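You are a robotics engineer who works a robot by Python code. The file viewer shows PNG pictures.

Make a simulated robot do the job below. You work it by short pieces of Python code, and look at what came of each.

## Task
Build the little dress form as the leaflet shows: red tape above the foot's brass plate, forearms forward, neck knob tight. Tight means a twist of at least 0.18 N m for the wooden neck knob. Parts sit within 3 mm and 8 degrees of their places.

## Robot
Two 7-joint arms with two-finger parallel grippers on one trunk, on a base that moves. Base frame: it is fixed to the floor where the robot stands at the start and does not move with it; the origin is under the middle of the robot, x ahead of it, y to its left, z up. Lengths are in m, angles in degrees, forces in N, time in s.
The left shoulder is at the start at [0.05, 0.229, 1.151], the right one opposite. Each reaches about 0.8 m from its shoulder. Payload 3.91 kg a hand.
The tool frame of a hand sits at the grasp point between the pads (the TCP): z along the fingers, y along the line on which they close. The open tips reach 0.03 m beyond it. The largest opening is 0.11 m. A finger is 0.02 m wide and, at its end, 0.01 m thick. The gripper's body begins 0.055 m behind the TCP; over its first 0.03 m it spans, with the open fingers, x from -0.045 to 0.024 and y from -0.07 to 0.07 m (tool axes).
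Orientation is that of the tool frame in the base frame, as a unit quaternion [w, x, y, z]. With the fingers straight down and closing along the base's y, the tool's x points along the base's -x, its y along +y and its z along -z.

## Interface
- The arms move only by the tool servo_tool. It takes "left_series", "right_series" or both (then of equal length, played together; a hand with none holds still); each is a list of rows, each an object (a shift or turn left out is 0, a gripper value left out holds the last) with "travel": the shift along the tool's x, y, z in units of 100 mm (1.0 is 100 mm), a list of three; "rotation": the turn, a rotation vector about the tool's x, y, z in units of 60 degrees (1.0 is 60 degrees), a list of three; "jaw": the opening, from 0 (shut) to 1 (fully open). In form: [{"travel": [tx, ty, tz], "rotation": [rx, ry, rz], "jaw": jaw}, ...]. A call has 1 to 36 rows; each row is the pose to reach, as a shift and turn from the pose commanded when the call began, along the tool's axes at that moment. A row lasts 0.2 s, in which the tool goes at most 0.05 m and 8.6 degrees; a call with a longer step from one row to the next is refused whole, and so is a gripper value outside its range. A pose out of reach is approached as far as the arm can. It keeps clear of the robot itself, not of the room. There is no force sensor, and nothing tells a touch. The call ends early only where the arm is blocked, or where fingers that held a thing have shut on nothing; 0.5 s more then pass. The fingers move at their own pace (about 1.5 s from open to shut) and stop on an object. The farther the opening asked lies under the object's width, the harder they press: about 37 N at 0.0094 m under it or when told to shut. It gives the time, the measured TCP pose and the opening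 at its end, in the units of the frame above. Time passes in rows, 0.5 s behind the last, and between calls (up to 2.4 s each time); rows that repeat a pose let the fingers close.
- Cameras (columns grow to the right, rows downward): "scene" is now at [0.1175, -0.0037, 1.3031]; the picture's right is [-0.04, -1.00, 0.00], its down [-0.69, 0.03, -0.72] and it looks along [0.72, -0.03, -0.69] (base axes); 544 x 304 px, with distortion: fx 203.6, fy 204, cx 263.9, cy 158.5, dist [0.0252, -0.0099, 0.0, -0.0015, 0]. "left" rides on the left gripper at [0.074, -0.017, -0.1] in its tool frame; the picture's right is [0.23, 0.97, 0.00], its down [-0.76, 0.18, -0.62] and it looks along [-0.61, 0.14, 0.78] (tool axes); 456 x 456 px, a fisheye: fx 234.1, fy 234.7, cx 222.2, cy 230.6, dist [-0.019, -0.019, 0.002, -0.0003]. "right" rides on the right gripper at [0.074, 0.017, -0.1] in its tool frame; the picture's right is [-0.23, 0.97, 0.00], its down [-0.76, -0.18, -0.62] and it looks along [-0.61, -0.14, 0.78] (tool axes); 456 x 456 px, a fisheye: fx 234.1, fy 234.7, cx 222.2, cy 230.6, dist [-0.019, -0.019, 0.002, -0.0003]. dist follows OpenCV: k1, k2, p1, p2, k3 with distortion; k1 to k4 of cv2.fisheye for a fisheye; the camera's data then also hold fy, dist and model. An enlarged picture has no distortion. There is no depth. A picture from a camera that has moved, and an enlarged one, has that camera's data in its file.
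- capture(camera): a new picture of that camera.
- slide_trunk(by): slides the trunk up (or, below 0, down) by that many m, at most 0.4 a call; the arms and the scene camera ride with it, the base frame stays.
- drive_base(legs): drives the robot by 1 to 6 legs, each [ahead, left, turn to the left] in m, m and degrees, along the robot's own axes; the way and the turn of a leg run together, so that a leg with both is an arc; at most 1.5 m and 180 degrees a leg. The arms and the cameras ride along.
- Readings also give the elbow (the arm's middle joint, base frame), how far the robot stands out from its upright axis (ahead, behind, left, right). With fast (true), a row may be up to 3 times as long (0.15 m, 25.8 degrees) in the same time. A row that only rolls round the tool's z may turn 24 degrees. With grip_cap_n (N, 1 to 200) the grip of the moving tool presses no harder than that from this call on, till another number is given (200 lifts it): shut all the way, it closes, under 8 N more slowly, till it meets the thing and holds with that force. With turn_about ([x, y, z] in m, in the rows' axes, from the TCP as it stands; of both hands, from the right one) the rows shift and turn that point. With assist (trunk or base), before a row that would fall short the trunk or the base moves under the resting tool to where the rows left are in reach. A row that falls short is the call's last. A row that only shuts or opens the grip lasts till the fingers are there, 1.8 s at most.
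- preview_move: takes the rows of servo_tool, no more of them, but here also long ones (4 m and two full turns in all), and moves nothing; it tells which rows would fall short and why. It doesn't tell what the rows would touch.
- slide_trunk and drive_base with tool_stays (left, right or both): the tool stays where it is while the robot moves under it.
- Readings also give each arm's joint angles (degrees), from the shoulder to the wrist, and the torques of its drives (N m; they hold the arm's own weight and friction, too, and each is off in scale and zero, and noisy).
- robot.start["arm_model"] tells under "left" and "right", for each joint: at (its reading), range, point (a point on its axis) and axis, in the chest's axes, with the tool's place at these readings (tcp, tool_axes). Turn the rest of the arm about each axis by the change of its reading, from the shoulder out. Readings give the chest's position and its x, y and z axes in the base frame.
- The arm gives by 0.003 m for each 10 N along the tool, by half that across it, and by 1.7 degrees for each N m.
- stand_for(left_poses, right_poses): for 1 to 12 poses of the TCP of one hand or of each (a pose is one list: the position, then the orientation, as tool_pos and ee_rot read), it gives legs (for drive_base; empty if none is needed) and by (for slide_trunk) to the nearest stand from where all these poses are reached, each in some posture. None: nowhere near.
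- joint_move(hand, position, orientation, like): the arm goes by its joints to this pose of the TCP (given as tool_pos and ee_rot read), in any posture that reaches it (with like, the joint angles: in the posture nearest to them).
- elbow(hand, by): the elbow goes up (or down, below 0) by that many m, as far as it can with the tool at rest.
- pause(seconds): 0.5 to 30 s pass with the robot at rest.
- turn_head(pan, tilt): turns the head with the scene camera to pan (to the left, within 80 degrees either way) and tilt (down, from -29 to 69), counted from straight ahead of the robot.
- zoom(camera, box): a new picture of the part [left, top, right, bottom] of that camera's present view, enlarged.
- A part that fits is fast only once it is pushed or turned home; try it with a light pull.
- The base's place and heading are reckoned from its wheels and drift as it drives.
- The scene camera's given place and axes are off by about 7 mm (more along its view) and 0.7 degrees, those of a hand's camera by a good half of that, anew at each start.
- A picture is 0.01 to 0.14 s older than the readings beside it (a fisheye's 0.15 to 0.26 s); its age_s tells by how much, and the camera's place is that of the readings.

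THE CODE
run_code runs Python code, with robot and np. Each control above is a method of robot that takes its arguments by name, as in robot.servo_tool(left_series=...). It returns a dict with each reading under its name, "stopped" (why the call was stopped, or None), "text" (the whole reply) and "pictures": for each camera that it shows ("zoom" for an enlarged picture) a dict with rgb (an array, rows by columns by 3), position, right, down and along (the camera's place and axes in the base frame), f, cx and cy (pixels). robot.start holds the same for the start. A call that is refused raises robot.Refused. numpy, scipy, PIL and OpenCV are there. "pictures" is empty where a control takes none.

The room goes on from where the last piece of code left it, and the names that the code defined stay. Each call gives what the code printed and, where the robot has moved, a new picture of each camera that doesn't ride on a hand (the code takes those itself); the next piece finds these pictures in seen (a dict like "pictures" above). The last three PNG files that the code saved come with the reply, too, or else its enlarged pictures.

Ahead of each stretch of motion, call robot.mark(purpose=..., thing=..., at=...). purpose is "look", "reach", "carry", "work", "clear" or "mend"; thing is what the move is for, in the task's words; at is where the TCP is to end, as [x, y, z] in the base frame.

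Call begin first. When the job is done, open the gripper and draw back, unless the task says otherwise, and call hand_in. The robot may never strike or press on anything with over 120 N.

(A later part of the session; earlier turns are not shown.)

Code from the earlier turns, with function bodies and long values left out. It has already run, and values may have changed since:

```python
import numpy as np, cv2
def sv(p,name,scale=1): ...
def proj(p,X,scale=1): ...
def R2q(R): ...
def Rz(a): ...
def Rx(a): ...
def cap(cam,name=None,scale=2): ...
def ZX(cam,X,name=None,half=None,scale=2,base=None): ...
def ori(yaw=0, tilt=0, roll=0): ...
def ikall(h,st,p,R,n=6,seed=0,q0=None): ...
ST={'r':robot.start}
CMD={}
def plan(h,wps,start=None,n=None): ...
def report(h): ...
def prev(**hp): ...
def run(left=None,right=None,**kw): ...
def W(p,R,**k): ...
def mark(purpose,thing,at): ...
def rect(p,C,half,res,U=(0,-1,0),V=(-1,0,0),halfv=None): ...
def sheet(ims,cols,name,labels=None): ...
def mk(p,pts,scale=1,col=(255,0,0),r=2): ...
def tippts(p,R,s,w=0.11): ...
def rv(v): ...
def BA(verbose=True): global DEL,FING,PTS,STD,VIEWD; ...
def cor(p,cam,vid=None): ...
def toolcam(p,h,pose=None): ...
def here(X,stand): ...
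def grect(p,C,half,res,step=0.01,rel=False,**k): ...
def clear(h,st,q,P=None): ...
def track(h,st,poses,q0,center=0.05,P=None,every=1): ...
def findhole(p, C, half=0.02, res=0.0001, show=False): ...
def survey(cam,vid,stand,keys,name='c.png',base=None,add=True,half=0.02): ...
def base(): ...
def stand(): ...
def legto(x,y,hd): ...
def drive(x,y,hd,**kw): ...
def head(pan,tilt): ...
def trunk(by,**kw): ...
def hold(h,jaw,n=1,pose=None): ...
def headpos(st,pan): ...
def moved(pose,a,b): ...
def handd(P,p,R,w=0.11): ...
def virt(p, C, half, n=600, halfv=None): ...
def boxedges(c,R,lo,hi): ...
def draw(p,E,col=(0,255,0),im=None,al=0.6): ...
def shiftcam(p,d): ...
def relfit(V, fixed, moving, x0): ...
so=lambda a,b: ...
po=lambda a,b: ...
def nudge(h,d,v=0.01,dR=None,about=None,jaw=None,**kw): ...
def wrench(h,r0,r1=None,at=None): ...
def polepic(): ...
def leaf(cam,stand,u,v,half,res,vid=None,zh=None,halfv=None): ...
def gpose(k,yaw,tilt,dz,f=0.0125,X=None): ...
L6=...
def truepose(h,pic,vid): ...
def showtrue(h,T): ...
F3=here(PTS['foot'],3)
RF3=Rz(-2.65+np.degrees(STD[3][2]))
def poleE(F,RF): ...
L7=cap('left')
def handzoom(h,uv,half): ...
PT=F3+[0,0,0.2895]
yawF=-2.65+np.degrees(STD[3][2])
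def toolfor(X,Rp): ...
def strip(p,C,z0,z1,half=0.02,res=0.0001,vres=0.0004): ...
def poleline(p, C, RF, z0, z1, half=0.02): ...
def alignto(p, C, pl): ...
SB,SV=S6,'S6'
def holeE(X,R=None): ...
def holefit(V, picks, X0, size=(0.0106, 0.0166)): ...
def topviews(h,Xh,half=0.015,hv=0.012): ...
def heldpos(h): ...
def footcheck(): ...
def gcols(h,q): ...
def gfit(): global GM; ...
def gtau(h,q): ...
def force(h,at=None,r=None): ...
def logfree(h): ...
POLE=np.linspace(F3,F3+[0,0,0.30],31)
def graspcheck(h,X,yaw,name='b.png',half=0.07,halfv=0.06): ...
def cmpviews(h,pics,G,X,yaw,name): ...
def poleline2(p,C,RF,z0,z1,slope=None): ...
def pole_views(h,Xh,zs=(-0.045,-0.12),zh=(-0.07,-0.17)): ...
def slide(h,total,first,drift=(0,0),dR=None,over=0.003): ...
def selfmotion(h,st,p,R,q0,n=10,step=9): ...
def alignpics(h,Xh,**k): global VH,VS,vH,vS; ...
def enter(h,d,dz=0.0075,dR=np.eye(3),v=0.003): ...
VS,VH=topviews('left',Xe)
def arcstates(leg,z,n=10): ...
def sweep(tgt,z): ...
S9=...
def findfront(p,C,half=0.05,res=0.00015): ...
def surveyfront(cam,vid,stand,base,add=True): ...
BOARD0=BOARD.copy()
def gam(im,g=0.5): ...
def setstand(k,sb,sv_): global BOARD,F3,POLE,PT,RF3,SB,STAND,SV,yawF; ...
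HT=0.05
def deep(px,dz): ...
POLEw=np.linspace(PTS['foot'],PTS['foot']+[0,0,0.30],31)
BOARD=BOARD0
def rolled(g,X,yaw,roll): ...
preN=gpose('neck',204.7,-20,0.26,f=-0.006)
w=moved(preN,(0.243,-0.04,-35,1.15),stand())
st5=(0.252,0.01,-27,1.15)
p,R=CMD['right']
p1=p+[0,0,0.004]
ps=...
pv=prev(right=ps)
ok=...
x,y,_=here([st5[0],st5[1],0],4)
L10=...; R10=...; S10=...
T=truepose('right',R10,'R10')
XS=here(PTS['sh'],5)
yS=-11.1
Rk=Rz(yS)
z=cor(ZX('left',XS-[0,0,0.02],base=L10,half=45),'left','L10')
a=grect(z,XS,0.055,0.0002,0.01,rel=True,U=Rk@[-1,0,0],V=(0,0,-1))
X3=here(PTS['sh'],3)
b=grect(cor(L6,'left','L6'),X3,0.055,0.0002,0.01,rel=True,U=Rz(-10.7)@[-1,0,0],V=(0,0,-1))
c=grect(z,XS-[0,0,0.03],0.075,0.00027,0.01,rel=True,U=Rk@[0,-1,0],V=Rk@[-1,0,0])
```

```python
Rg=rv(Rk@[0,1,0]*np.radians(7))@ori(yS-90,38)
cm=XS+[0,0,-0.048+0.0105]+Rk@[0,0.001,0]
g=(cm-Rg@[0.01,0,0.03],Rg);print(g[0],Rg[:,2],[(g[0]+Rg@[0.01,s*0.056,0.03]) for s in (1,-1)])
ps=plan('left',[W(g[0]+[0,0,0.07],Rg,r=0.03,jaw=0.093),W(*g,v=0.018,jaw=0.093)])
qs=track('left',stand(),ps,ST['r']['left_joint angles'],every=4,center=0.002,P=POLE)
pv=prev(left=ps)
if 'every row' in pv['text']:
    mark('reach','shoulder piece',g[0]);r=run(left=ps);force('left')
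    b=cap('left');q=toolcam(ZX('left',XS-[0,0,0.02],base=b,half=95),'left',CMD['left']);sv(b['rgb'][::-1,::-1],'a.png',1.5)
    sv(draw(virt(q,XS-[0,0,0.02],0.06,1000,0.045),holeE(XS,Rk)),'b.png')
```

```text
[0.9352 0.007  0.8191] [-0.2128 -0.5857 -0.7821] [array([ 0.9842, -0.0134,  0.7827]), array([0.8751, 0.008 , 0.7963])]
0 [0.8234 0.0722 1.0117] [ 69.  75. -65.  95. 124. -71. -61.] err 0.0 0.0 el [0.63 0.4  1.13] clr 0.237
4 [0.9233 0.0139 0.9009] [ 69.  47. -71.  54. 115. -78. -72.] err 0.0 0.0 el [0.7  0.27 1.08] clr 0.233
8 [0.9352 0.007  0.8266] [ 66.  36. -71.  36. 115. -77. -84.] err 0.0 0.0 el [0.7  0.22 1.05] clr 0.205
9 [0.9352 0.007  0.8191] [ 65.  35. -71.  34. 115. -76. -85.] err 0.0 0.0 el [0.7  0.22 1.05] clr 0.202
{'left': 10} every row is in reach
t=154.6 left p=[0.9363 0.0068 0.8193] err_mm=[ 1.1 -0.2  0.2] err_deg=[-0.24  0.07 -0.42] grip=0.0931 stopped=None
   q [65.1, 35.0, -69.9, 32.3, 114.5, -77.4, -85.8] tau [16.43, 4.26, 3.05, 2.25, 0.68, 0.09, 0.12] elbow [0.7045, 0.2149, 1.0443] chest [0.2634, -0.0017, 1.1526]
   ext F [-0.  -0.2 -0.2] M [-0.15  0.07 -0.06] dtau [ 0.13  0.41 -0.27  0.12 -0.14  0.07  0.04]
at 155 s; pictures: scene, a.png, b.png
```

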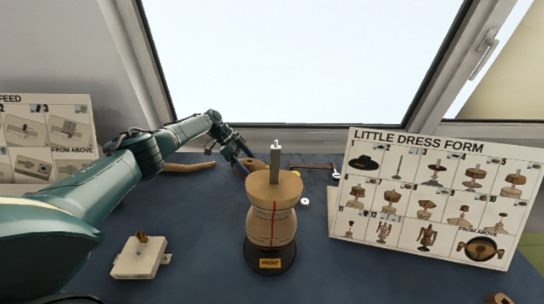

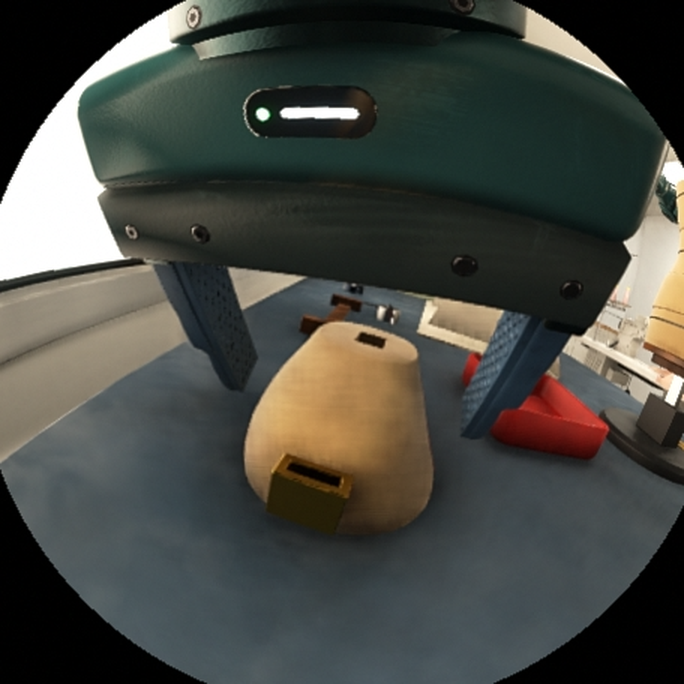

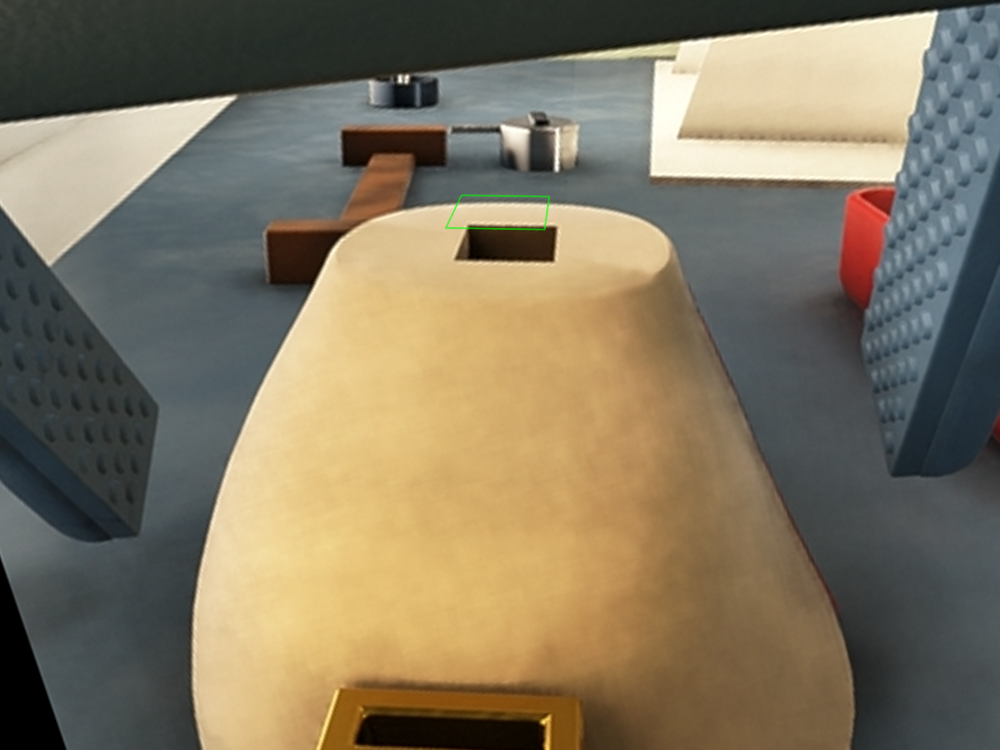

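```python
logfree('left')
s=cor(ZX('scene',XS,base=SB),'scene',SV);w=ST['r']['left_grip_width']
sv(mk(s,np.r_[tippts(*CMD['left'],-1,w),tippts(*CMD['left'],1,w),[e[0] for e in holeE(XS,Rk)]],2.4),'a.png')
XWs=here(PTS['washer'],5);q2=toolcam(ZX('left',F3+[0,0,-0.01],base=b),'left',CMD['left'])
sv(draw(virt(q2,F3,0.05,600),boxedges(F3,RF3,(-.018,-.0215,-0.034),(.018,.0215,0))),'b.png')
```

```text
at 155 s; pictures: a.png, b.png
```

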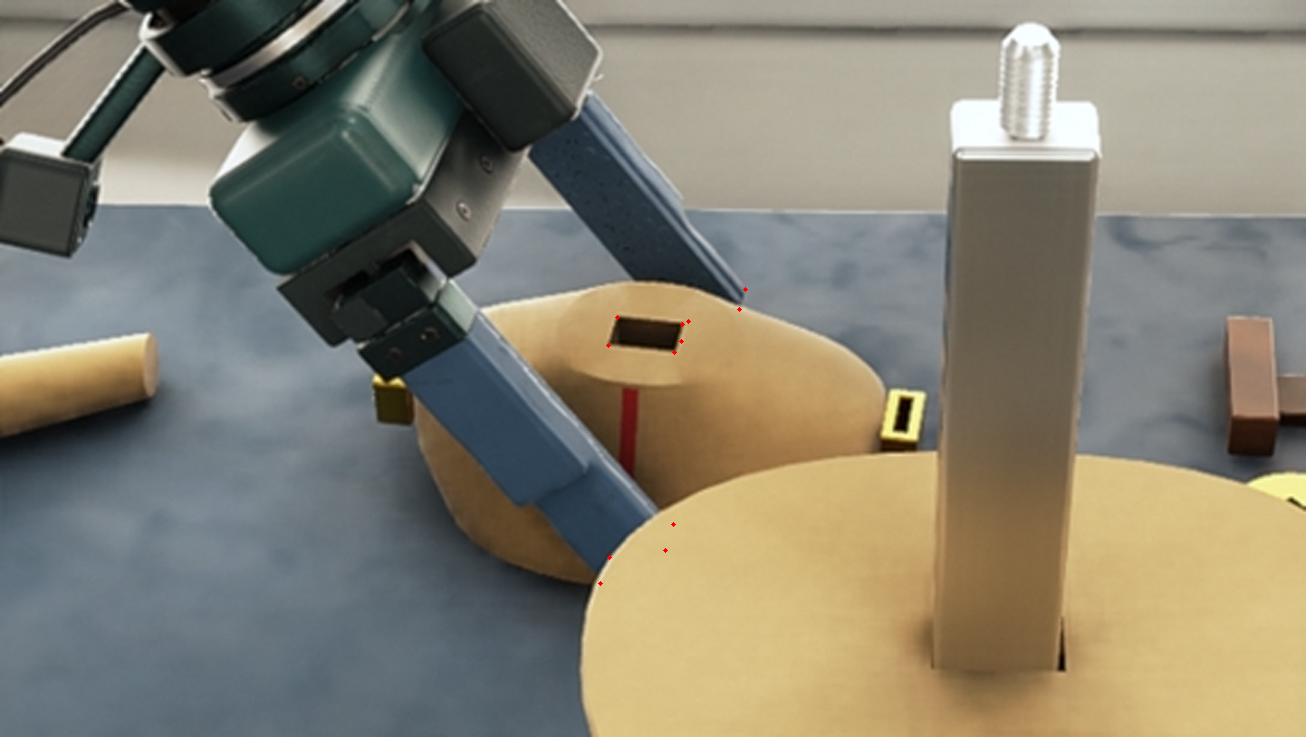

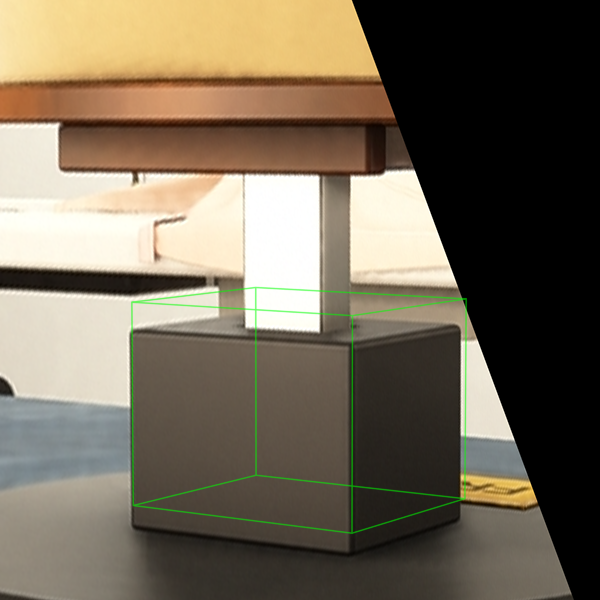

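```python
hb=proj(toolcam(L7,'left',CMD['left']),XS-[0,0,0.03])[0]
pz0=handzoom('left',hb,95)
p,R=CMD['left'];p2=p+[-0.0009,0,-0.0028]
r=run(left=[(p2,R,0.088),(p2,R,0)]);CMD['left']=(p,R);G=CMD['left'];force('left')
pz1=handzoom('left',hb,95)
def cmpviews(h,pics,G,X,yaw,name,dz=0.008,hv=0.033,half=0.06,n=900,cols=1):
    sheet([draw(virt(toolcam(q,h,G),X-[0,0,dz],half,n,hv),holeE(X,Rz(yaw))) for q in pics],cols,name)
cmpviews('left',(pz0,pz1),G,XS,yS,'b.png',0.035,0.05,0.045,650,2)
s=cor(ZX('scene',XS,base=SB),'scene',SV);fs=findhole(s,XS);print(fs['c']-XS,fs['yaw'],fs['size'])
```

```text
t=155.8 left p=[0.9351 0.0063 0.8164] err_mm=[ 0.8 -0.7  0.1] err_deg=[-0.16  0.04 -0.25] grip=0.07 stopped=None
   q [64.7, 35.0, -69.7, 32.4, 114.4, -77.0, -86.0] tau [16.3, 4.22, 3.02, 2.2, 0.8, 0.04, 0.08] elbow [0.7016, 0.214, 1.0453] chest [0.2634, -0.0017, 1.1526]
   ext F [ 0.2 -0.3 -0. ] M [-0.    0.05 -0.03] dtau [ 0.04  0.33 -0.3   0.05 -0.02  0.02  0.  ]
[ 0.0011 -0.0003  0.    ] -11.148818597619112 [16.7307 10.7455]
at 156 s; pictures: scene, b.png
```

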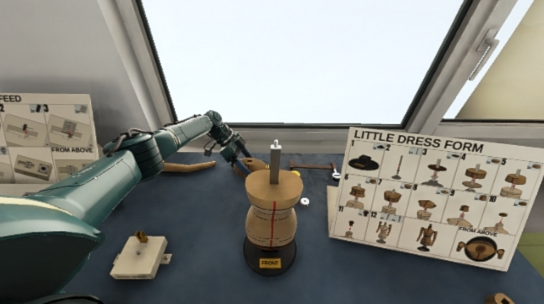

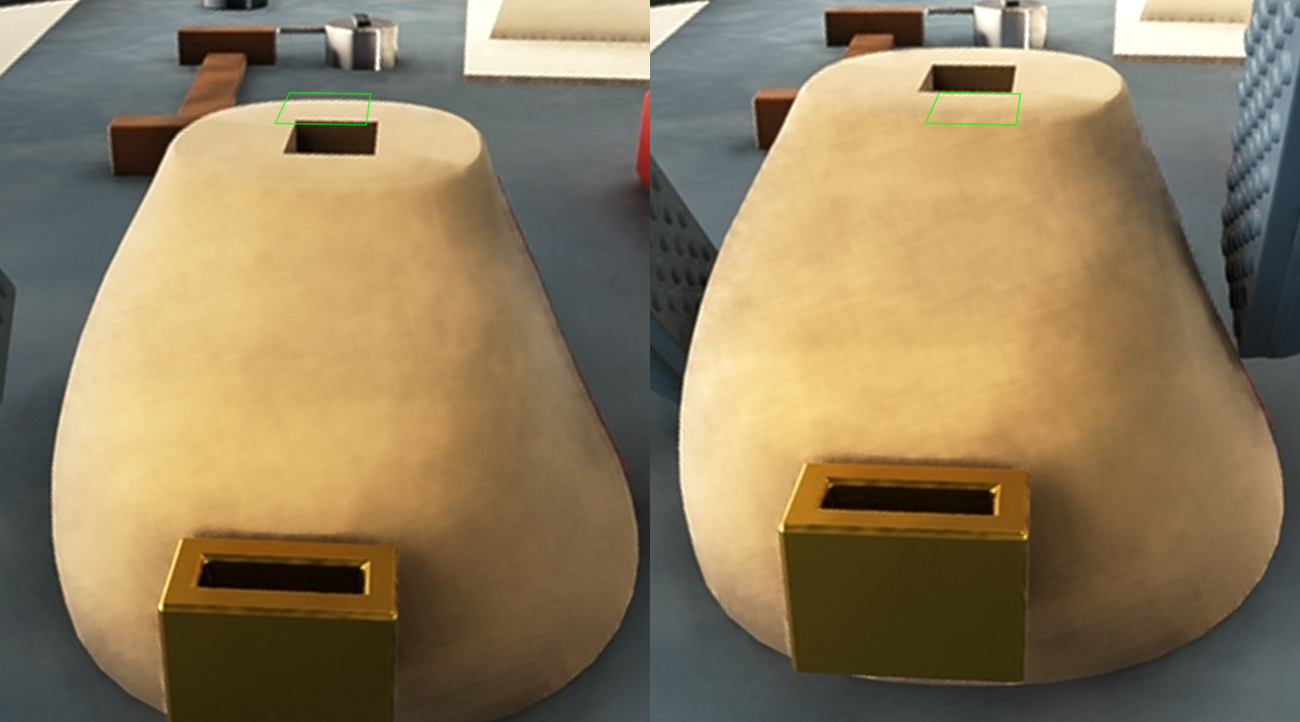

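```python
Xg=XS+[0.0008,0,0.0043];HO=(G[1].T@(Xg-G[0]),G[1].T@Rz(yS));HT=0.048
CMD['left']=(G[0]+[0,0,-0.0035],G[1])
tp=toolfor(PT+[0,0,HT+0.019],Rz(yawF));print(tp[0])
mark('carry','shoulder piece',tp[0])
r=run(left=plan('left',[W(G[0]+[0,0,0.015],G[1],v=0.012)]))
pz2=handzoom('left',hb,95)
cmpviews('left',(pz1,pz2),G,XS,yS,'b.png',0.035,0.05,0.045,650,2)
ps=plan('left',[W(G[0]+[0,0,0.07],G[1],v=0.025),W(tp[0]+[0.07,0.09,0.016],tp[1],v=0.035),W(tp[0]+[0,0,0.012],tp[1],v=0.03,r=0.01),W(*tp,v=0.005)])
pv=prev(left=ps)
```

```text
[ 0.6398 -0.0442  1.1695]
t=156.7 left p=[0.9344 0.0057 0.8357] err_mm=[-0.8 -1.3  1.6] err_deg=[-0.04  0.13 -0.2 ] grip=0.07 stopped=None
   q [65.6, 37.3, -69.4, 37.2, 113.7, -77.5, -82.6] tau [16.96, 3.41, 3.83, 1.96, 0.94, -0.07, 0.01] elbow [0.7011, 0.2243, 1.0531] chest [0.2634, -0.0016, 1.1526]
{'left': 21} every row is in reach
at 157 s; pictures: scene, b.png
```

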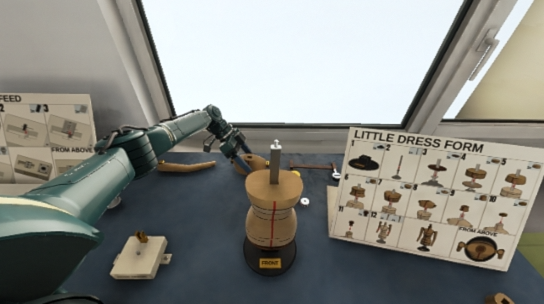

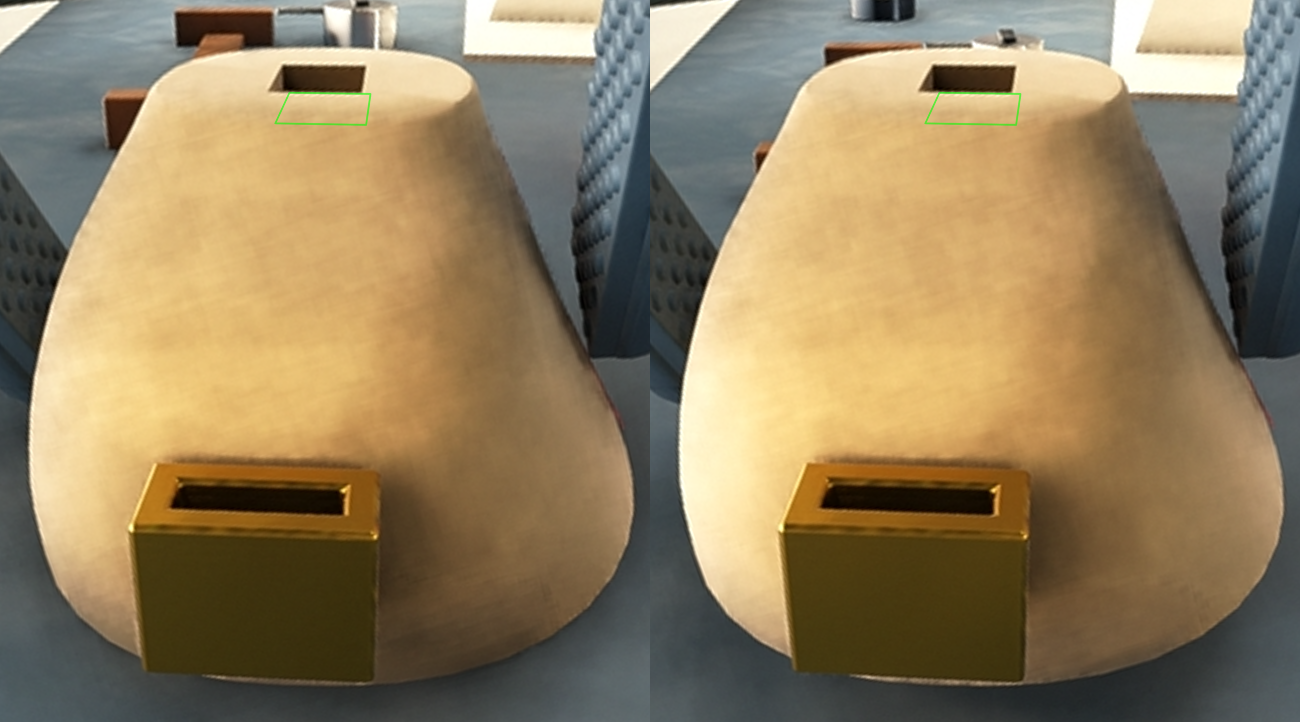

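```python
r=run(left=ps);force('left',HO[0])
pz2=handzoom('left',hb,95);cmpviews('left',(pz1,pz2),G,XS,yS,'b.png',0.035,0.05,0.045,450,2)
Xh=PT+[0,0,HT+0.019]
alignpics('left',Xh,zs=(-0.02,-0.07),zh=(-0.035,-0.078))
vS2=cor(ZX('scene',Xh-[0,0,0.04],base=SB,half=75),'scene',SV)
v=virt(vS2,Xh-[0,0,0.04],0.075,1200,0.055)
sv(draw(v,[(Xh+RF3@[-0.0195,0,0],Xh+RF3@[-0.042,0,-0.048])]+holeE(Xh)+[e for s in (1,-1) for e in boxedges(Xh+RF3@[0.004,s*0.060,-0.026],RF3,(-.009,-.0045,0),(.009,.0045,0))]),'c.png')
```

```text
t=161.3 left p=[ 0.6389 -0.047   1.1684] err_mm=[-0.9 -2.8 -1.1] err_deg=[-0.1  -0.19 -0.37] grip=0.07 stopped=None
   q [95.5, 60.3, -60.2, 124.5, 116.6, -77.7, 6.7] tau [9.56, 0.46, 4.89, -1.68, 0.2, 0.89, 0.14] elbow [0.6787, 0.3333, 1.1782] chest [0.2635, -0.0016, 1.1525]
   ext F [ 0.8 -0.3 -0.2] M [ 0.1   0.07 -0.16] dtau [ 0.01  0.11  0.3   0.22 -0.    0.09  0.06]
  off -0.25 slope -0.27 mid -0.04 dw -0.26
  off -1.55 slope -0.0 mid -1.55 dw -0.08
at 161 s; pictures: scene, b.png, a.png, c.png
```

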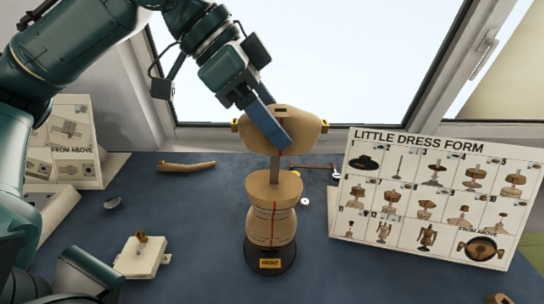

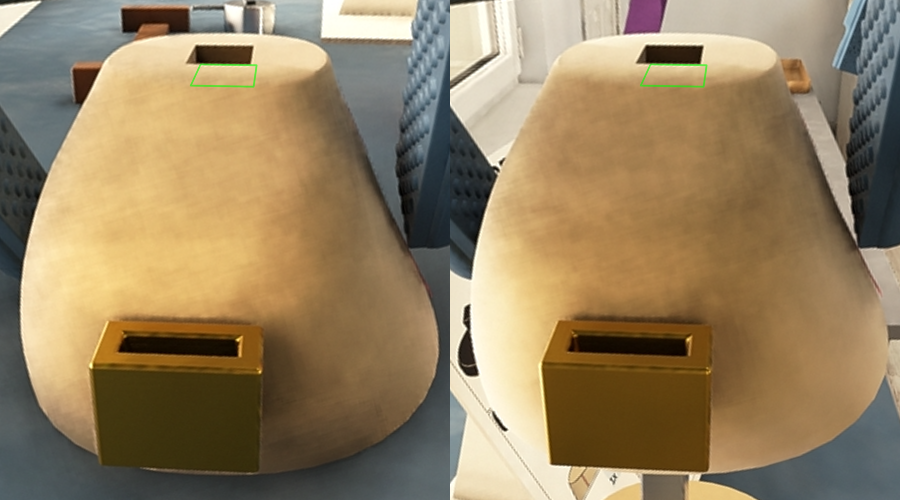

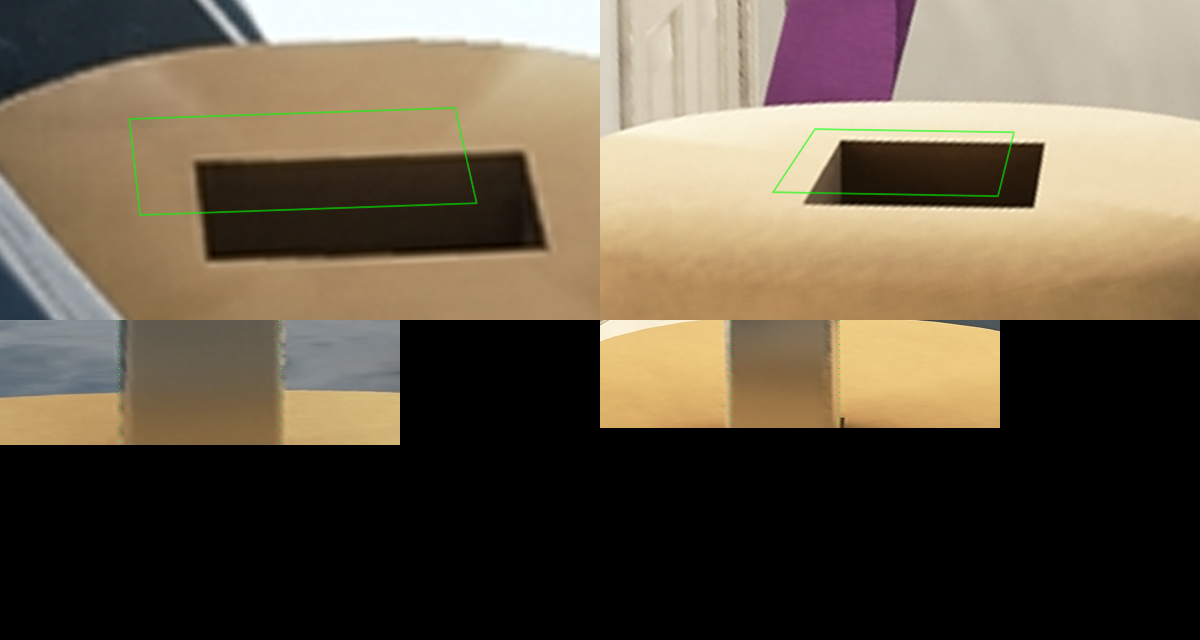

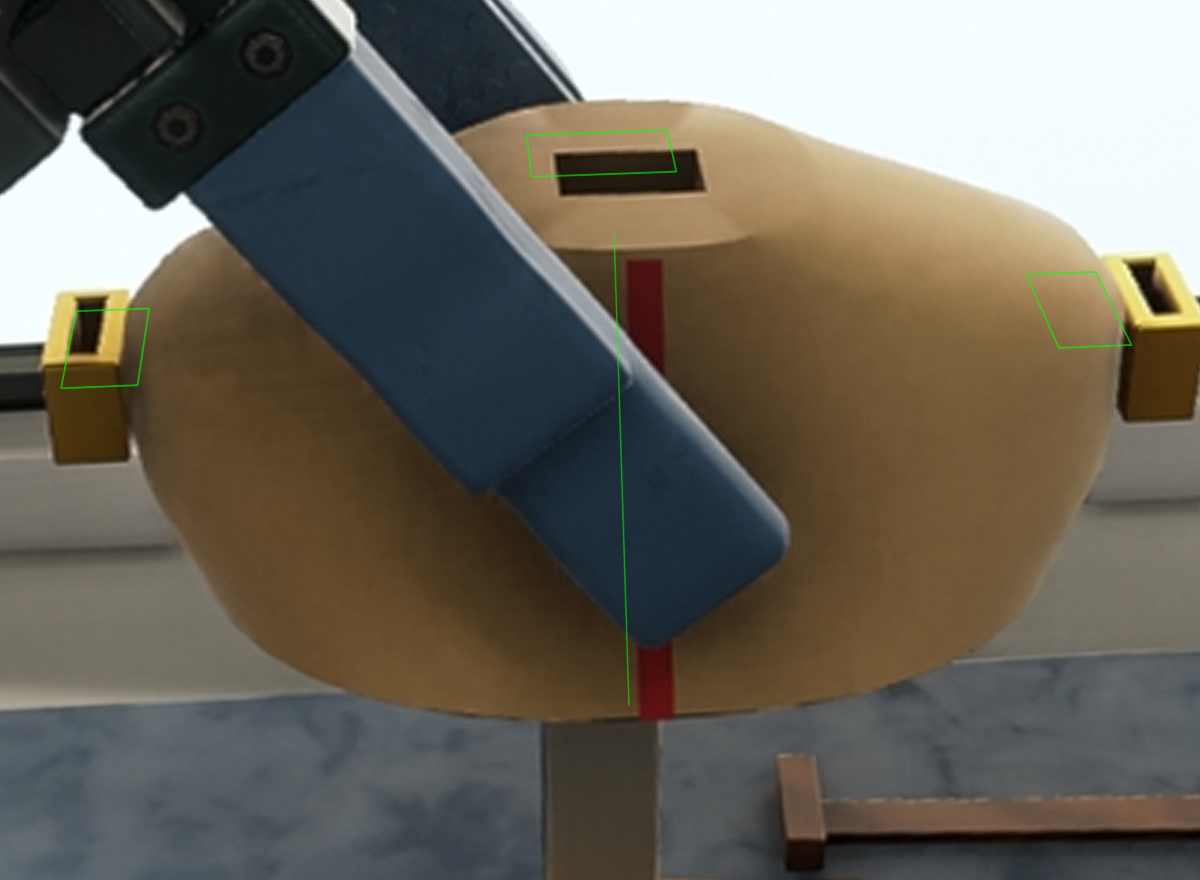

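```python
logfree('left');gfit()
X,dy=holefit([VS,VH],[(0,1,1,(194,161)),(0,1,-1,(527,151)),(0,-1,-1,(550,249)),(0,-1,1,(206,261)),(1,1,-1,(240,141)),(1,-1,-1,(445,143)),(1,-1,1,(435,208)),(1,1,1,(203,204))],Xh)
d=np.r_[(PT-X)[:2],0]+[0.0001,-0.0003,0];gap=X[2]-HT-PT[2];print(d,gap)
Fx=enter('left',d,dz=gap+0.0045,dR=Rx(-0.3))
if abs(Fx[2])<3:
    total=0.2895-0.208-0.0045
    mark('carry','shoulder piece',CMD['left'][0]-[0,0,total])
    slide('left',total,0.045,over=0.0035)
Xe=F3+[0,0,0.208+HT];vS=cor(ZX('scene',Xe-[0,0,0.02],base=SB,half=75),'scene',SV)
sv(draw(virt(vS,Xe-[0,0,0.02],0.08,1000,0.07),holeE(Xe)+boxedges(PT,RF3,(-.005,-.008,-.01),(.005,.008,0))),'a.png')
z=toolcam(handzoom('left',hb+[0,-20],105),'left',CMD['left']);sv(virt(z,Xe-[0,0,0.045],0.06,800,0.065),'b.png')
```

```text
masses [2.6711 0.6174 1.3407] rms 1.000651600904419
hole-pole mm [-1.48 -3.29 65.48] yaw 0.04 other [ 0.3  0.3  0.5  0.2  2.3 -0.7] res 1.5 sd [0.05 0.05 0.98 0.27]
[0.0016 0.003  0.    ] 0.017477233427855232
t=162.8 left p=[ 0.6402 -0.0421  1.1474] err_mm=[-1.2 -1.  -0.1] err_deg=[ 0.18 -0.15 -0.3 ] grip=0.07 stopped=None
   q [94.4, 63.2, -62.7, 126.7, 115.7, -74.8, 4.7] tau [9.18, 0.82, 4.74, -1.53, 0.27, 0.86, 0.04] elbow [0.672, 0.3472, 1.1725] chest [0.2637, -0.0018, 1.1516]
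   ext F [ 0.4 -1.   0.3] M [ 0.2   0.01 -0.  ] dtau [-0.04  0.35  0.09  0.2   0.05  0.05 -0.04]
t=164.5 left p=[ 0.6407 -0.0427  1.1019] err_mm=[-0.7 -1.6 -0.6] err_deg=[ 0.18 -0.15 -0.3 ] grip=0.07 stopped=None
   q [88.0, 65.9, -65.2, 130.5, 110.3, -69.6, 2.5] tau [9.28, 0.94, 4.88, -1.32, 0.24, 0.69, 0.11] elbow [0.6677, 0.3559, 1.1577] chest [0.2637, -0.0018, 1.1516]
   ext F [-0.3  0.3 -0.9] M [-0.24 -0.01  0.03] dtau [ 0.32 -0.24  0.08 -0.22 -0.   -0.11  0.03]
t=165.8 left p=[ 0.6398 -0.043   1.0699] err_mm=[-1.6 -1.9  2.9] err_deg=[-0.05 -0.08 -0.31] grip=0.07 stopped=None
   q [83.3, 67.4, -67.3, 132.5, 106.0, -65.4, 1.0] tau [5.7, 2.2, 1.99, -0.4, -0.07, -0.43, -0.05] elbow [0.6628, 0.3652, 1.1416] chest [0.2634, -0.0027, 1.1503]
   ext F [-1.7 -0.8  9.4] M [ 0.11 -0.07  0.22] dtau [-3.07  0.48 -2.88  0.14 -0.33 -1.24 -0.13]
at 166 s; pictures: scene, a.png, b.png
```

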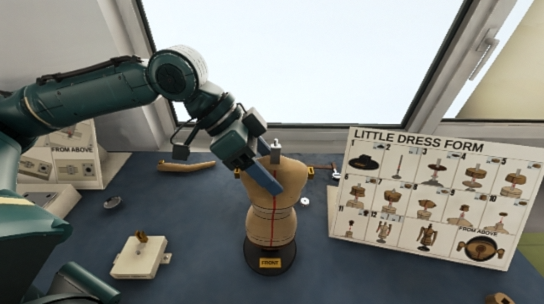

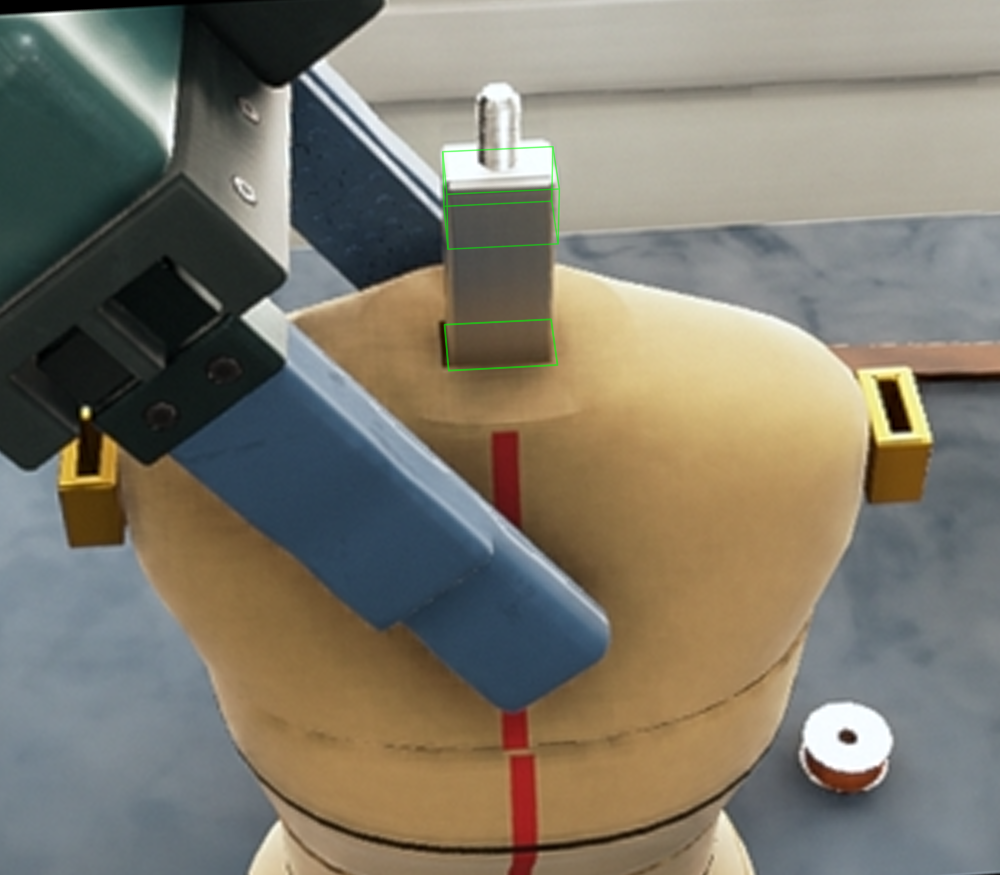

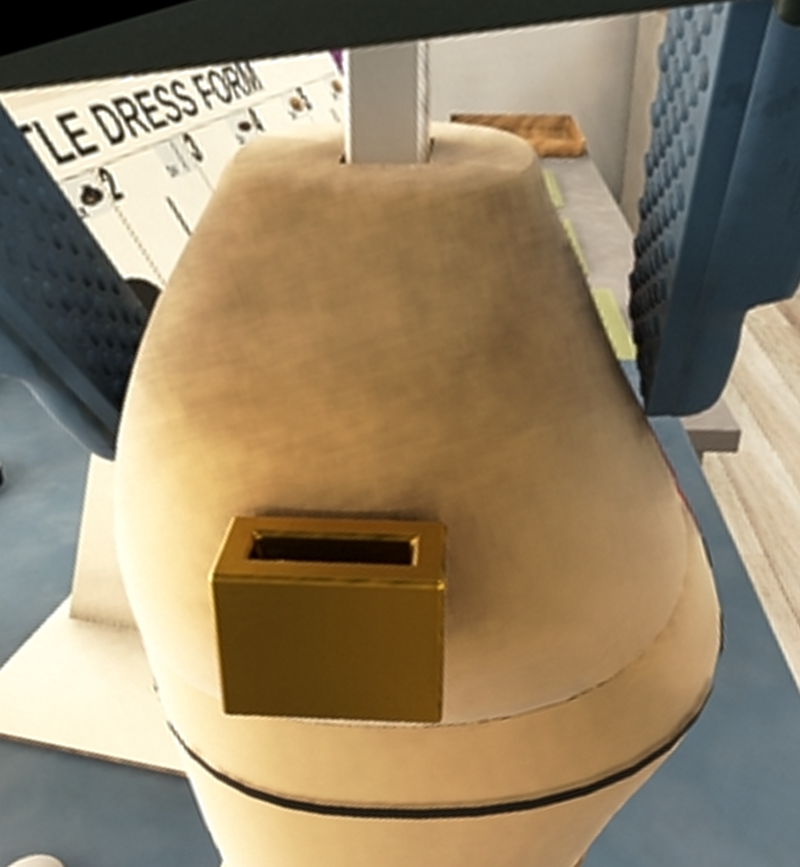

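```python
XN=here(PTS['neck'],5);yN=24.1;XWs=here(PTS['washer'],5);yWs=-55.3
gN=gpose('neck',yN+180,-20,0.0135,f=-0.006,X=XN);gW=gpose('washer',-95,24,0.0245,f=0.006,X=XWs);print(gN[0],gW[0],gW[0]+gW[1]@[0.01,0,0.03],gN[0]+gN[1]@[-0.01,0,0.03])
p,R=CMD['left'];p1=p+[0,0,0.003]
psL=plan('left',[W(p1+[0.006,0.07,0.04],R,r=0.03),W([0.77,0.07,1.06],ori(-95,30),r=0.06,jaw=0.055),W(gW[0]+[0,0,0.07],gW[1],r=0.02,jaw=0.055),W(gW[0]+[0,0,0.035],gW[1],v=0.015,jaw=0.055)],start=(p1,R))
psR=plan('right',[W(gN[0]+[0,0,0.08],gN[1],r=0.03,jaw=0.06),W(gN[0]+[0,0,0.035],gN[1],v=0.015,jaw=0.06)],n=len(psL))
qs=track('left',stand(),psL,ST['r']['left_joint angles'],every=3,center=0.002,P=np.r_[POLE,BOARD])
tN=gpose('neck',yawF+180,-20,0.0135+0.027+0.018,f=-0.006,X=PT)
back=plan('right',[W(*gN),W(gN[0]+[0,0,0.08],gN[1]),W(tN[0]+[-0.05,-0.10,0.012],tN[1]),W(*tN),W(tN[0]-[0,0,0.052],tN[1])],start=psR[-1][:2])
qs=track('right',stand(),psR+back,ST['r']['right_joint angles'],every=4,center=0.002,P=np.r_[POLE,BOARD])
prev(left=psL+plan('left',[W(*gW)],start=psL[-1][:2]));prev(right=psR+back);0
```

```text
[ 0.4792 -0.544   0.8198] [ 0.8952 -0.159   0.813 ] [ 0.895  -0.162   0.7815] [ 0.48   -0.5436  0.7881]
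0 [ 0.6427 -0.0259  1.0787] [ 84.  70. -66. 133. 109. -67.  -1.] err 0.0 0.0 el [0.65 0.38 1.15] clr 0.053
3 [0.7046 0.0481 1.0867] [ 83.  80. -64. 124. 116. -76. -21.] err 0.0 0.0 el [0.61 0.42 1.15] clr 0.138
6 [0.796  0.0224 1.0232] [ 79.  68. -69. 106. 104. -76. -31.] err 0.0 0.0 el [0.66 0.37 1.13] clr 0.162
9 [ 0.8458 -0.0685  0.9529] [ 76.  48. -75.  87.  95. -72. -33.] err 0.0 0.0 el [0.7  0.28 1.1 ] clr 0.171
12 [ 0.8934 -0.1556  0.881 ] [ 75.  25. -78.  55.  92. -68. -43.] err 0.0 0.0 el [0.71 0.16 1.08] clr 0.142
15 [ 0.8952 -0.159   0.848 ] [ 72.  23. -78.  50.  92. -66. -46.] err 0.0 0.0 el [0.71 0.15 1.06] clr 0.136
0 [ 0.4886 -0.4165  1.1108] [-23. 113.  41. 120. -62.  73.  -7.] err 0.0 0.0 el [ 0.14 -0.51  1.27] clr 0.271
4 [ 0.4847 -0.4694  1.0233] [-30. 105.  33. 118. -72.  66. -16.] err 0.0 0.0 el [ 0.13 -0.52  1.22] clr 0.216
8 [ 0.4807 -0.5244  0.9322] [-43. 105.  28. 108. -74.  54. -30.] err 0.0 0.0 el [ 0.14 -0.53  1.2 ] clr 0.165
12 [ 0.4792 -0.544   0.8763] [-53. 108.  27. 102. -71.  44. -37.] err 0.0 0.0 el [ 0.16 -0.53  1.2 ] clr 0.136
16 [ 0.4792 -0.544   0.8373] [-61. 112.  27.  99. -68.  36. -39.] err 0.0 0.0 el [ 0.18 -0.53  1.19] clr 0.117
20 [ 0.4981 -0.4713  0.9532] [-37. 112.  24. 117. -77.  49. -11.] err 0.0 0.0 el [ 0.16 -0.52  1.24] clr 0.169
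24 [ 0.5322 -0.3402  1.0494] [-30. 133.  37. 129. -70.  49.  26.] err 0.0 0.0 el [ 0.22 -0.48  1.33] clr 0.21
28 [ 0.5663 -0.209   1.1457] [-60. 145.  95. 120. -76.  85.  63.] err 13.8 3.6 el [ 0.34 -0.48  1.28] clr 0.186
32 [ 0.6249 -0.066   1.1693] [-41. 145.  86. 114. -76.  66.  85.] err 167.3 34.5 el [ 0.29 -0.45  1.35] clr 0.232
34 [ 0.6304 -0.0552  1.1213] [-30. 145.  68. 118. -74.  53.  89.] err 200.7 38.4 el [ 0.26 -0.44  1.38] clr 0.219
{'left': 18} every row is in reach
{'right': 35} right hand would fall short: row 29, 30, 31, 32, 33, 34, 35 (row 29: joint 2 at its end (1 is at the shoulder); short by 0.005 m and 0.0 degrees; another posture of the arm reaches the last pose; with assist the robot looks for a place from which the rows are in reach)
at 166 s; pictures: scene
```

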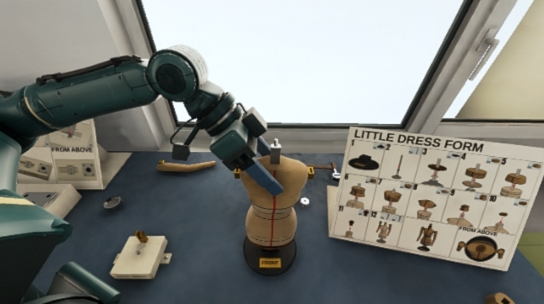

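```python
mark('clear','shoulder piece',p1);r=run(left=[(p1,R,0.10)]*2)
mark('reach','brass washer',gW[0]);r=run(left=psL);logfree('left')
preN=(gN[0]+[0,0,0.07],gN[1]);s=ikall('right',stand(),*preN,n=1,q0=[56,61,-74,98,-99,61,-27]);print(s)
if not r['stopped']:
    mark('reach','neck',gN[0])
    try:
        r=robot.joint_move(hand='right',position=[float(x) for x in preN[0]],orientation=R2q(preN[1]),like=[float(x) for x in s[0][1]]);ST['r']=r;CMD['right']=preN;report('right');logfree('right')
    except robot.Refused as e: print('refused',e)
R11=cap('right');L11=cap('left')
zN=toolcam(ZX('right',XN,base=R11,half=45),'right',CMD['right']);fN=findhole(zN,XN);print(fN['c']-XN,fN['yaw'],fN['size'],fN['rms'])
zW=toolcam(ZX('left',XWs,base=L11,half=45),'left',CMD['left']);fW=findhole(zW,XWs);print(fW['c']-XWs,fW['yaw'],fW['size'],fW['rms'])
Rk=Rz(yN)
sheet([grect(zN,XN,0.03,0.0001,0.005,rel=True,U=Rk@[0,-1,0],V=Rk@[-1,0,0]),grect(zW,XWs,0.03,0.0001,0.005,rel=True)]+footcheck(),2,'a.png')
sheet([R11['rgb'][::-1,::-1],L11['rgb'][::-1,::-1]],2,'b.png')
back=plan('right',[W(*gN),W(gN[0]+[0,0,0.08],gN[1]),W(tN[0]+[-0.05,-0.10,0.012],tN[1]),W(*tN),W(tN[0]-[0,0,0.052],tN[1])]);prev(right=back);0
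```

```text
t=166.4 left p=[ 0.6399 -0.0435  1.0683] err_mm=[-1.5 -2.4 -1.7] err_deg=[-0.05 -0.08 -0.31] grip=0.1002 stopped=None
   q [83.1, 67.4, -67.3, 132.6, 105.9, -65.3, 1.0] tau [9.45, 0.91, 4.67, -0.2, 0.23, 0.64, 0.11] elbow [0.6628, 0.3652, 1.1416] chest [0.2639, -0.0028, 1.15]
t=169.8 left p=[ 0.8954 -0.1594  0.8471] err_mm=[ 0.2 -0.4 -0.9] err_deg=[-0.04  0.02 -0.39] grip=0.0551 stopped=None
   q [71.7, 23.1, -77.8, 49.8, 91.7, -65.6, -47.2] tau [18.13, 1.09, 4.47, 2.42, 0.38, 0.43, 0.12] elbow [0.7076, 0.143, 1.0621] chest [0.2626, -0.0028, 1.1512]
[(41.29313007201836, array([ 56.,  80., -66., 103., -87.,  64., -32.]), array([ 0.13, -0.53,  1.12]))]
t=173.5 right p=[ 0.4785 -0.544   0.8895] err_mm=[-0.7  0.  -0.3] err_deg=[0.19 0.02 0.08] grip=0.0746 stopped=None
   q [53.4, 79.2, -63.7, 102.6, -87.9, 64.6, -32.0] tau [8.78, 6.9, 3.48, -0.3, 0.23, -0.5, 0.04] elbow [0.1247, -0.5285, 1.1125] chest [0.2626, -0.0028, 1.1511]
[-0.0001 -0.001   0.    ] 24.348470300816018 [16.3513 10.6856] 0.06797237535437652
[ 0.0012 -0.0005  0.    ] -55.238581031575904 [16.8504 10.8884] 0.03695745895539262
{'right': 20} every row is in reach
at 173 s; pictures: scene, a.png, b.png
```

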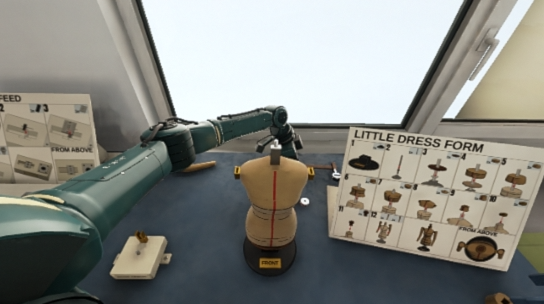

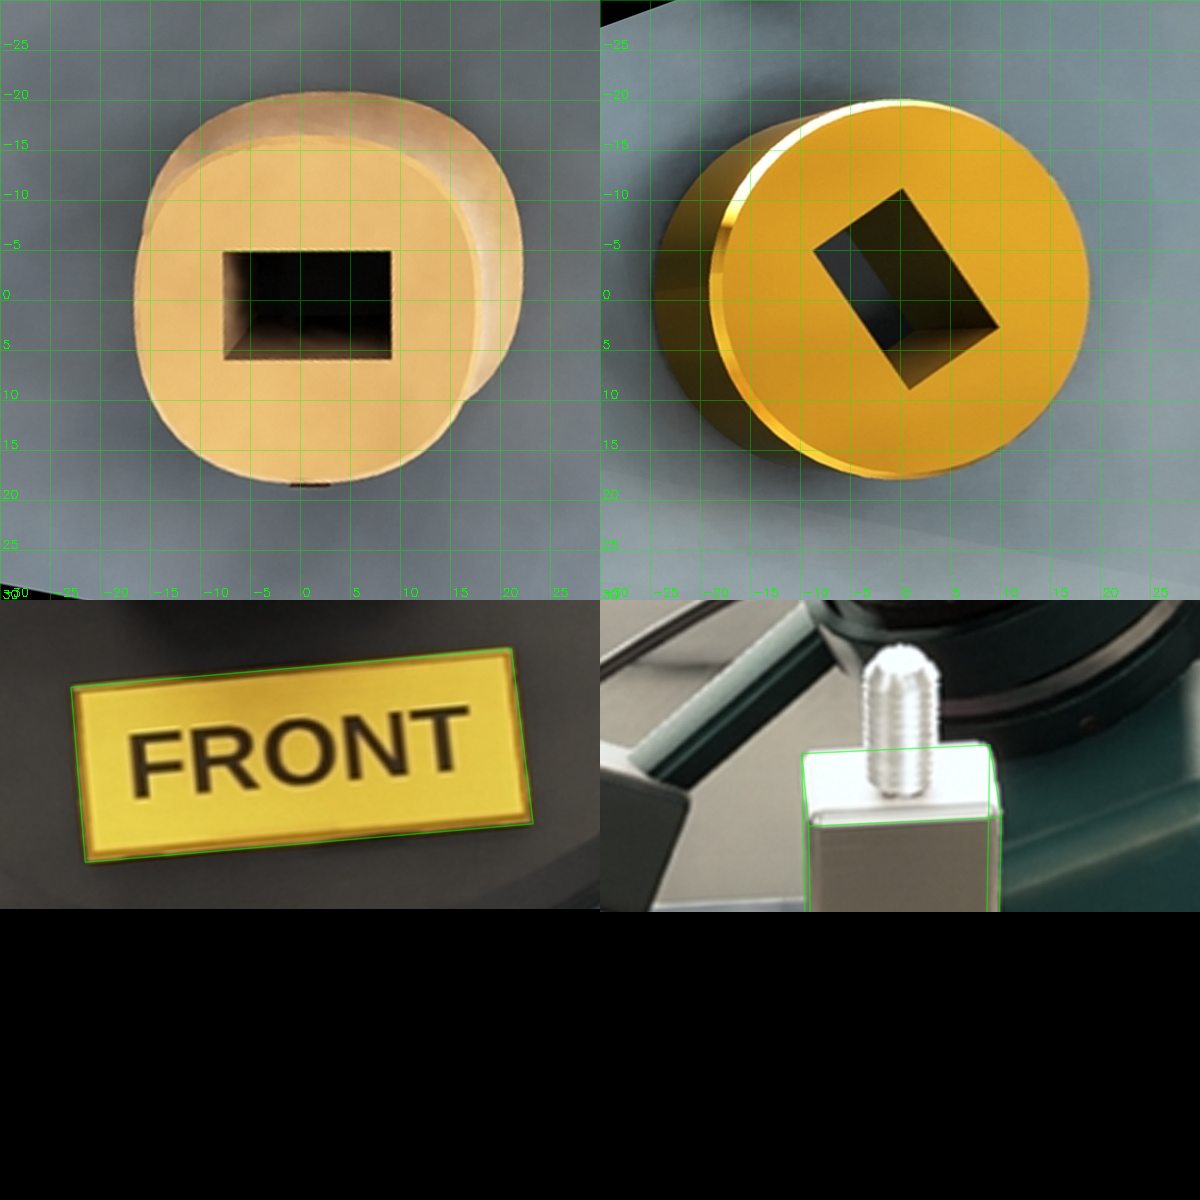

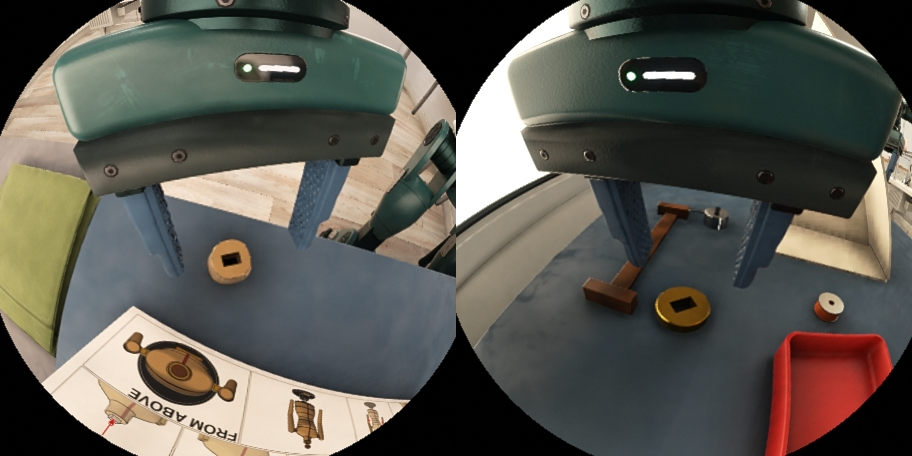

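```python
XN=fN['c'];yN=24.25;Rk=Rz(yN);U_,V_=Rk@[0,-1,0],Rk@[-1,0,0]
gN=gpose('neck',yN+180,-20,0.016,f=-0.004,X=XN)
mark('reach','neck',gN[0])
ps=plan('right',[W(*gN,v=0.02,jaw=0.055)]);r=run(right=ps+hold('right',0,1,gN));G=CMD['right']
hbR=proj(toolcam(R10,'right',G),XN)[0];ph1=handzoom('right',hbR,38)
f=findhole(toolcam(ph1,'right',G),XN);print(f['c']-XN,f['yaw'],f['size'],f['rms'])
if 0.031<r['right_grip_width']<0.039 and np.linalg.norm(f['c']-XN)<0.004 and f['rms']<0.25:
    Xg=f['c']+[0,0,0.0005];HO=(G[1].T@(Xg-G[0]),G[1].T@Rz(f['yaw']));HT=0.027;yg=f['yaw']
    tp=toolfor(PT+[0,0,HT+0.018],Rz(yawF));print(tp[0])
    ps=plan('right',[W(G[0]+[0,0,0.08],G[1],v=0.03),W(tp[0]+[-0.05,-0.10,0.014],tp[1]),W(tp[0]+[0,0,0.012],tp[1],v=0.03,r=0.01),W(*tp,v=0.005)])
    mark('carry','neck',tp[0]);r=run(right=ps);force('right',HO[0])
ph2=handzoom('right',hbR,38)
Xh=PT+[0,0,HT+0.018];vS=cor(ZX('scene',Xh-[0,0,0.02],base=SB,half=60),'scene',SV)
sheet([gam(rect(toolcam(q,'right',G),XN,0.012,0.00004,U=U_,V=V_),0.6) for q in (ph1,ph2)],2,'b.png')
sv(draw(virt(vS,Xh-[0,0,0.025],0.045,900,0.04),holeE(Xh)+boxedges(PT,RF3,(-.005,-.008,-.03),(.005,.008,0))),'a.png')
```

```text
t=175.9 right p=[ 0.4828 -0.5441  0.8215] err_mm=[ 1.8  0.1 -0.8] err_deg=[-0.05 -0.03  0.  ] grip=0.0388 stopped=None
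   q [47.4, 74.7, -66.7, 97.3, -91.4, 56.4, -34.1] tau [9.84, 9.07, 3.28, 0.36, 0.18, -0.52, 0.06] elbow [0.1416, -0.5285, 1.0883] chest [0.2626, -0.0029, 1.1511]
[-0.0017 -0.0008  0.    ] 24.051408969062976 [16.7656 10.6993] 0.036807959267085265
[ 0.6342 -0.0554  1.1753]
t=180.6 right p=[ 0.6346 -0.0554  1.1754] err_mm=[0.4 0.  0.1] err_deg=[ 0.36 -0.18  0.33] grip=0.0388 stopped=None
   q [115.7, -2.2, -76.4, 91.7, -82.9, 94.7, 72.6] tau [12.39, 2.69, 2.6, -2.66, -0.69, -0.36, 0.07] elbow [0.4655, -0.3301, 1.2892] chest [0.2625, -0.0029, 1.1515]
   ext F [-2.  -1.2  2.2] M [ 0.15 -0.03  0.05] dtau [-0.91 -0.73 -0.62 -0.14 -0.18 -0.13 -0.  ]
at 181 s; pictures: scene, b.png, a.png
```

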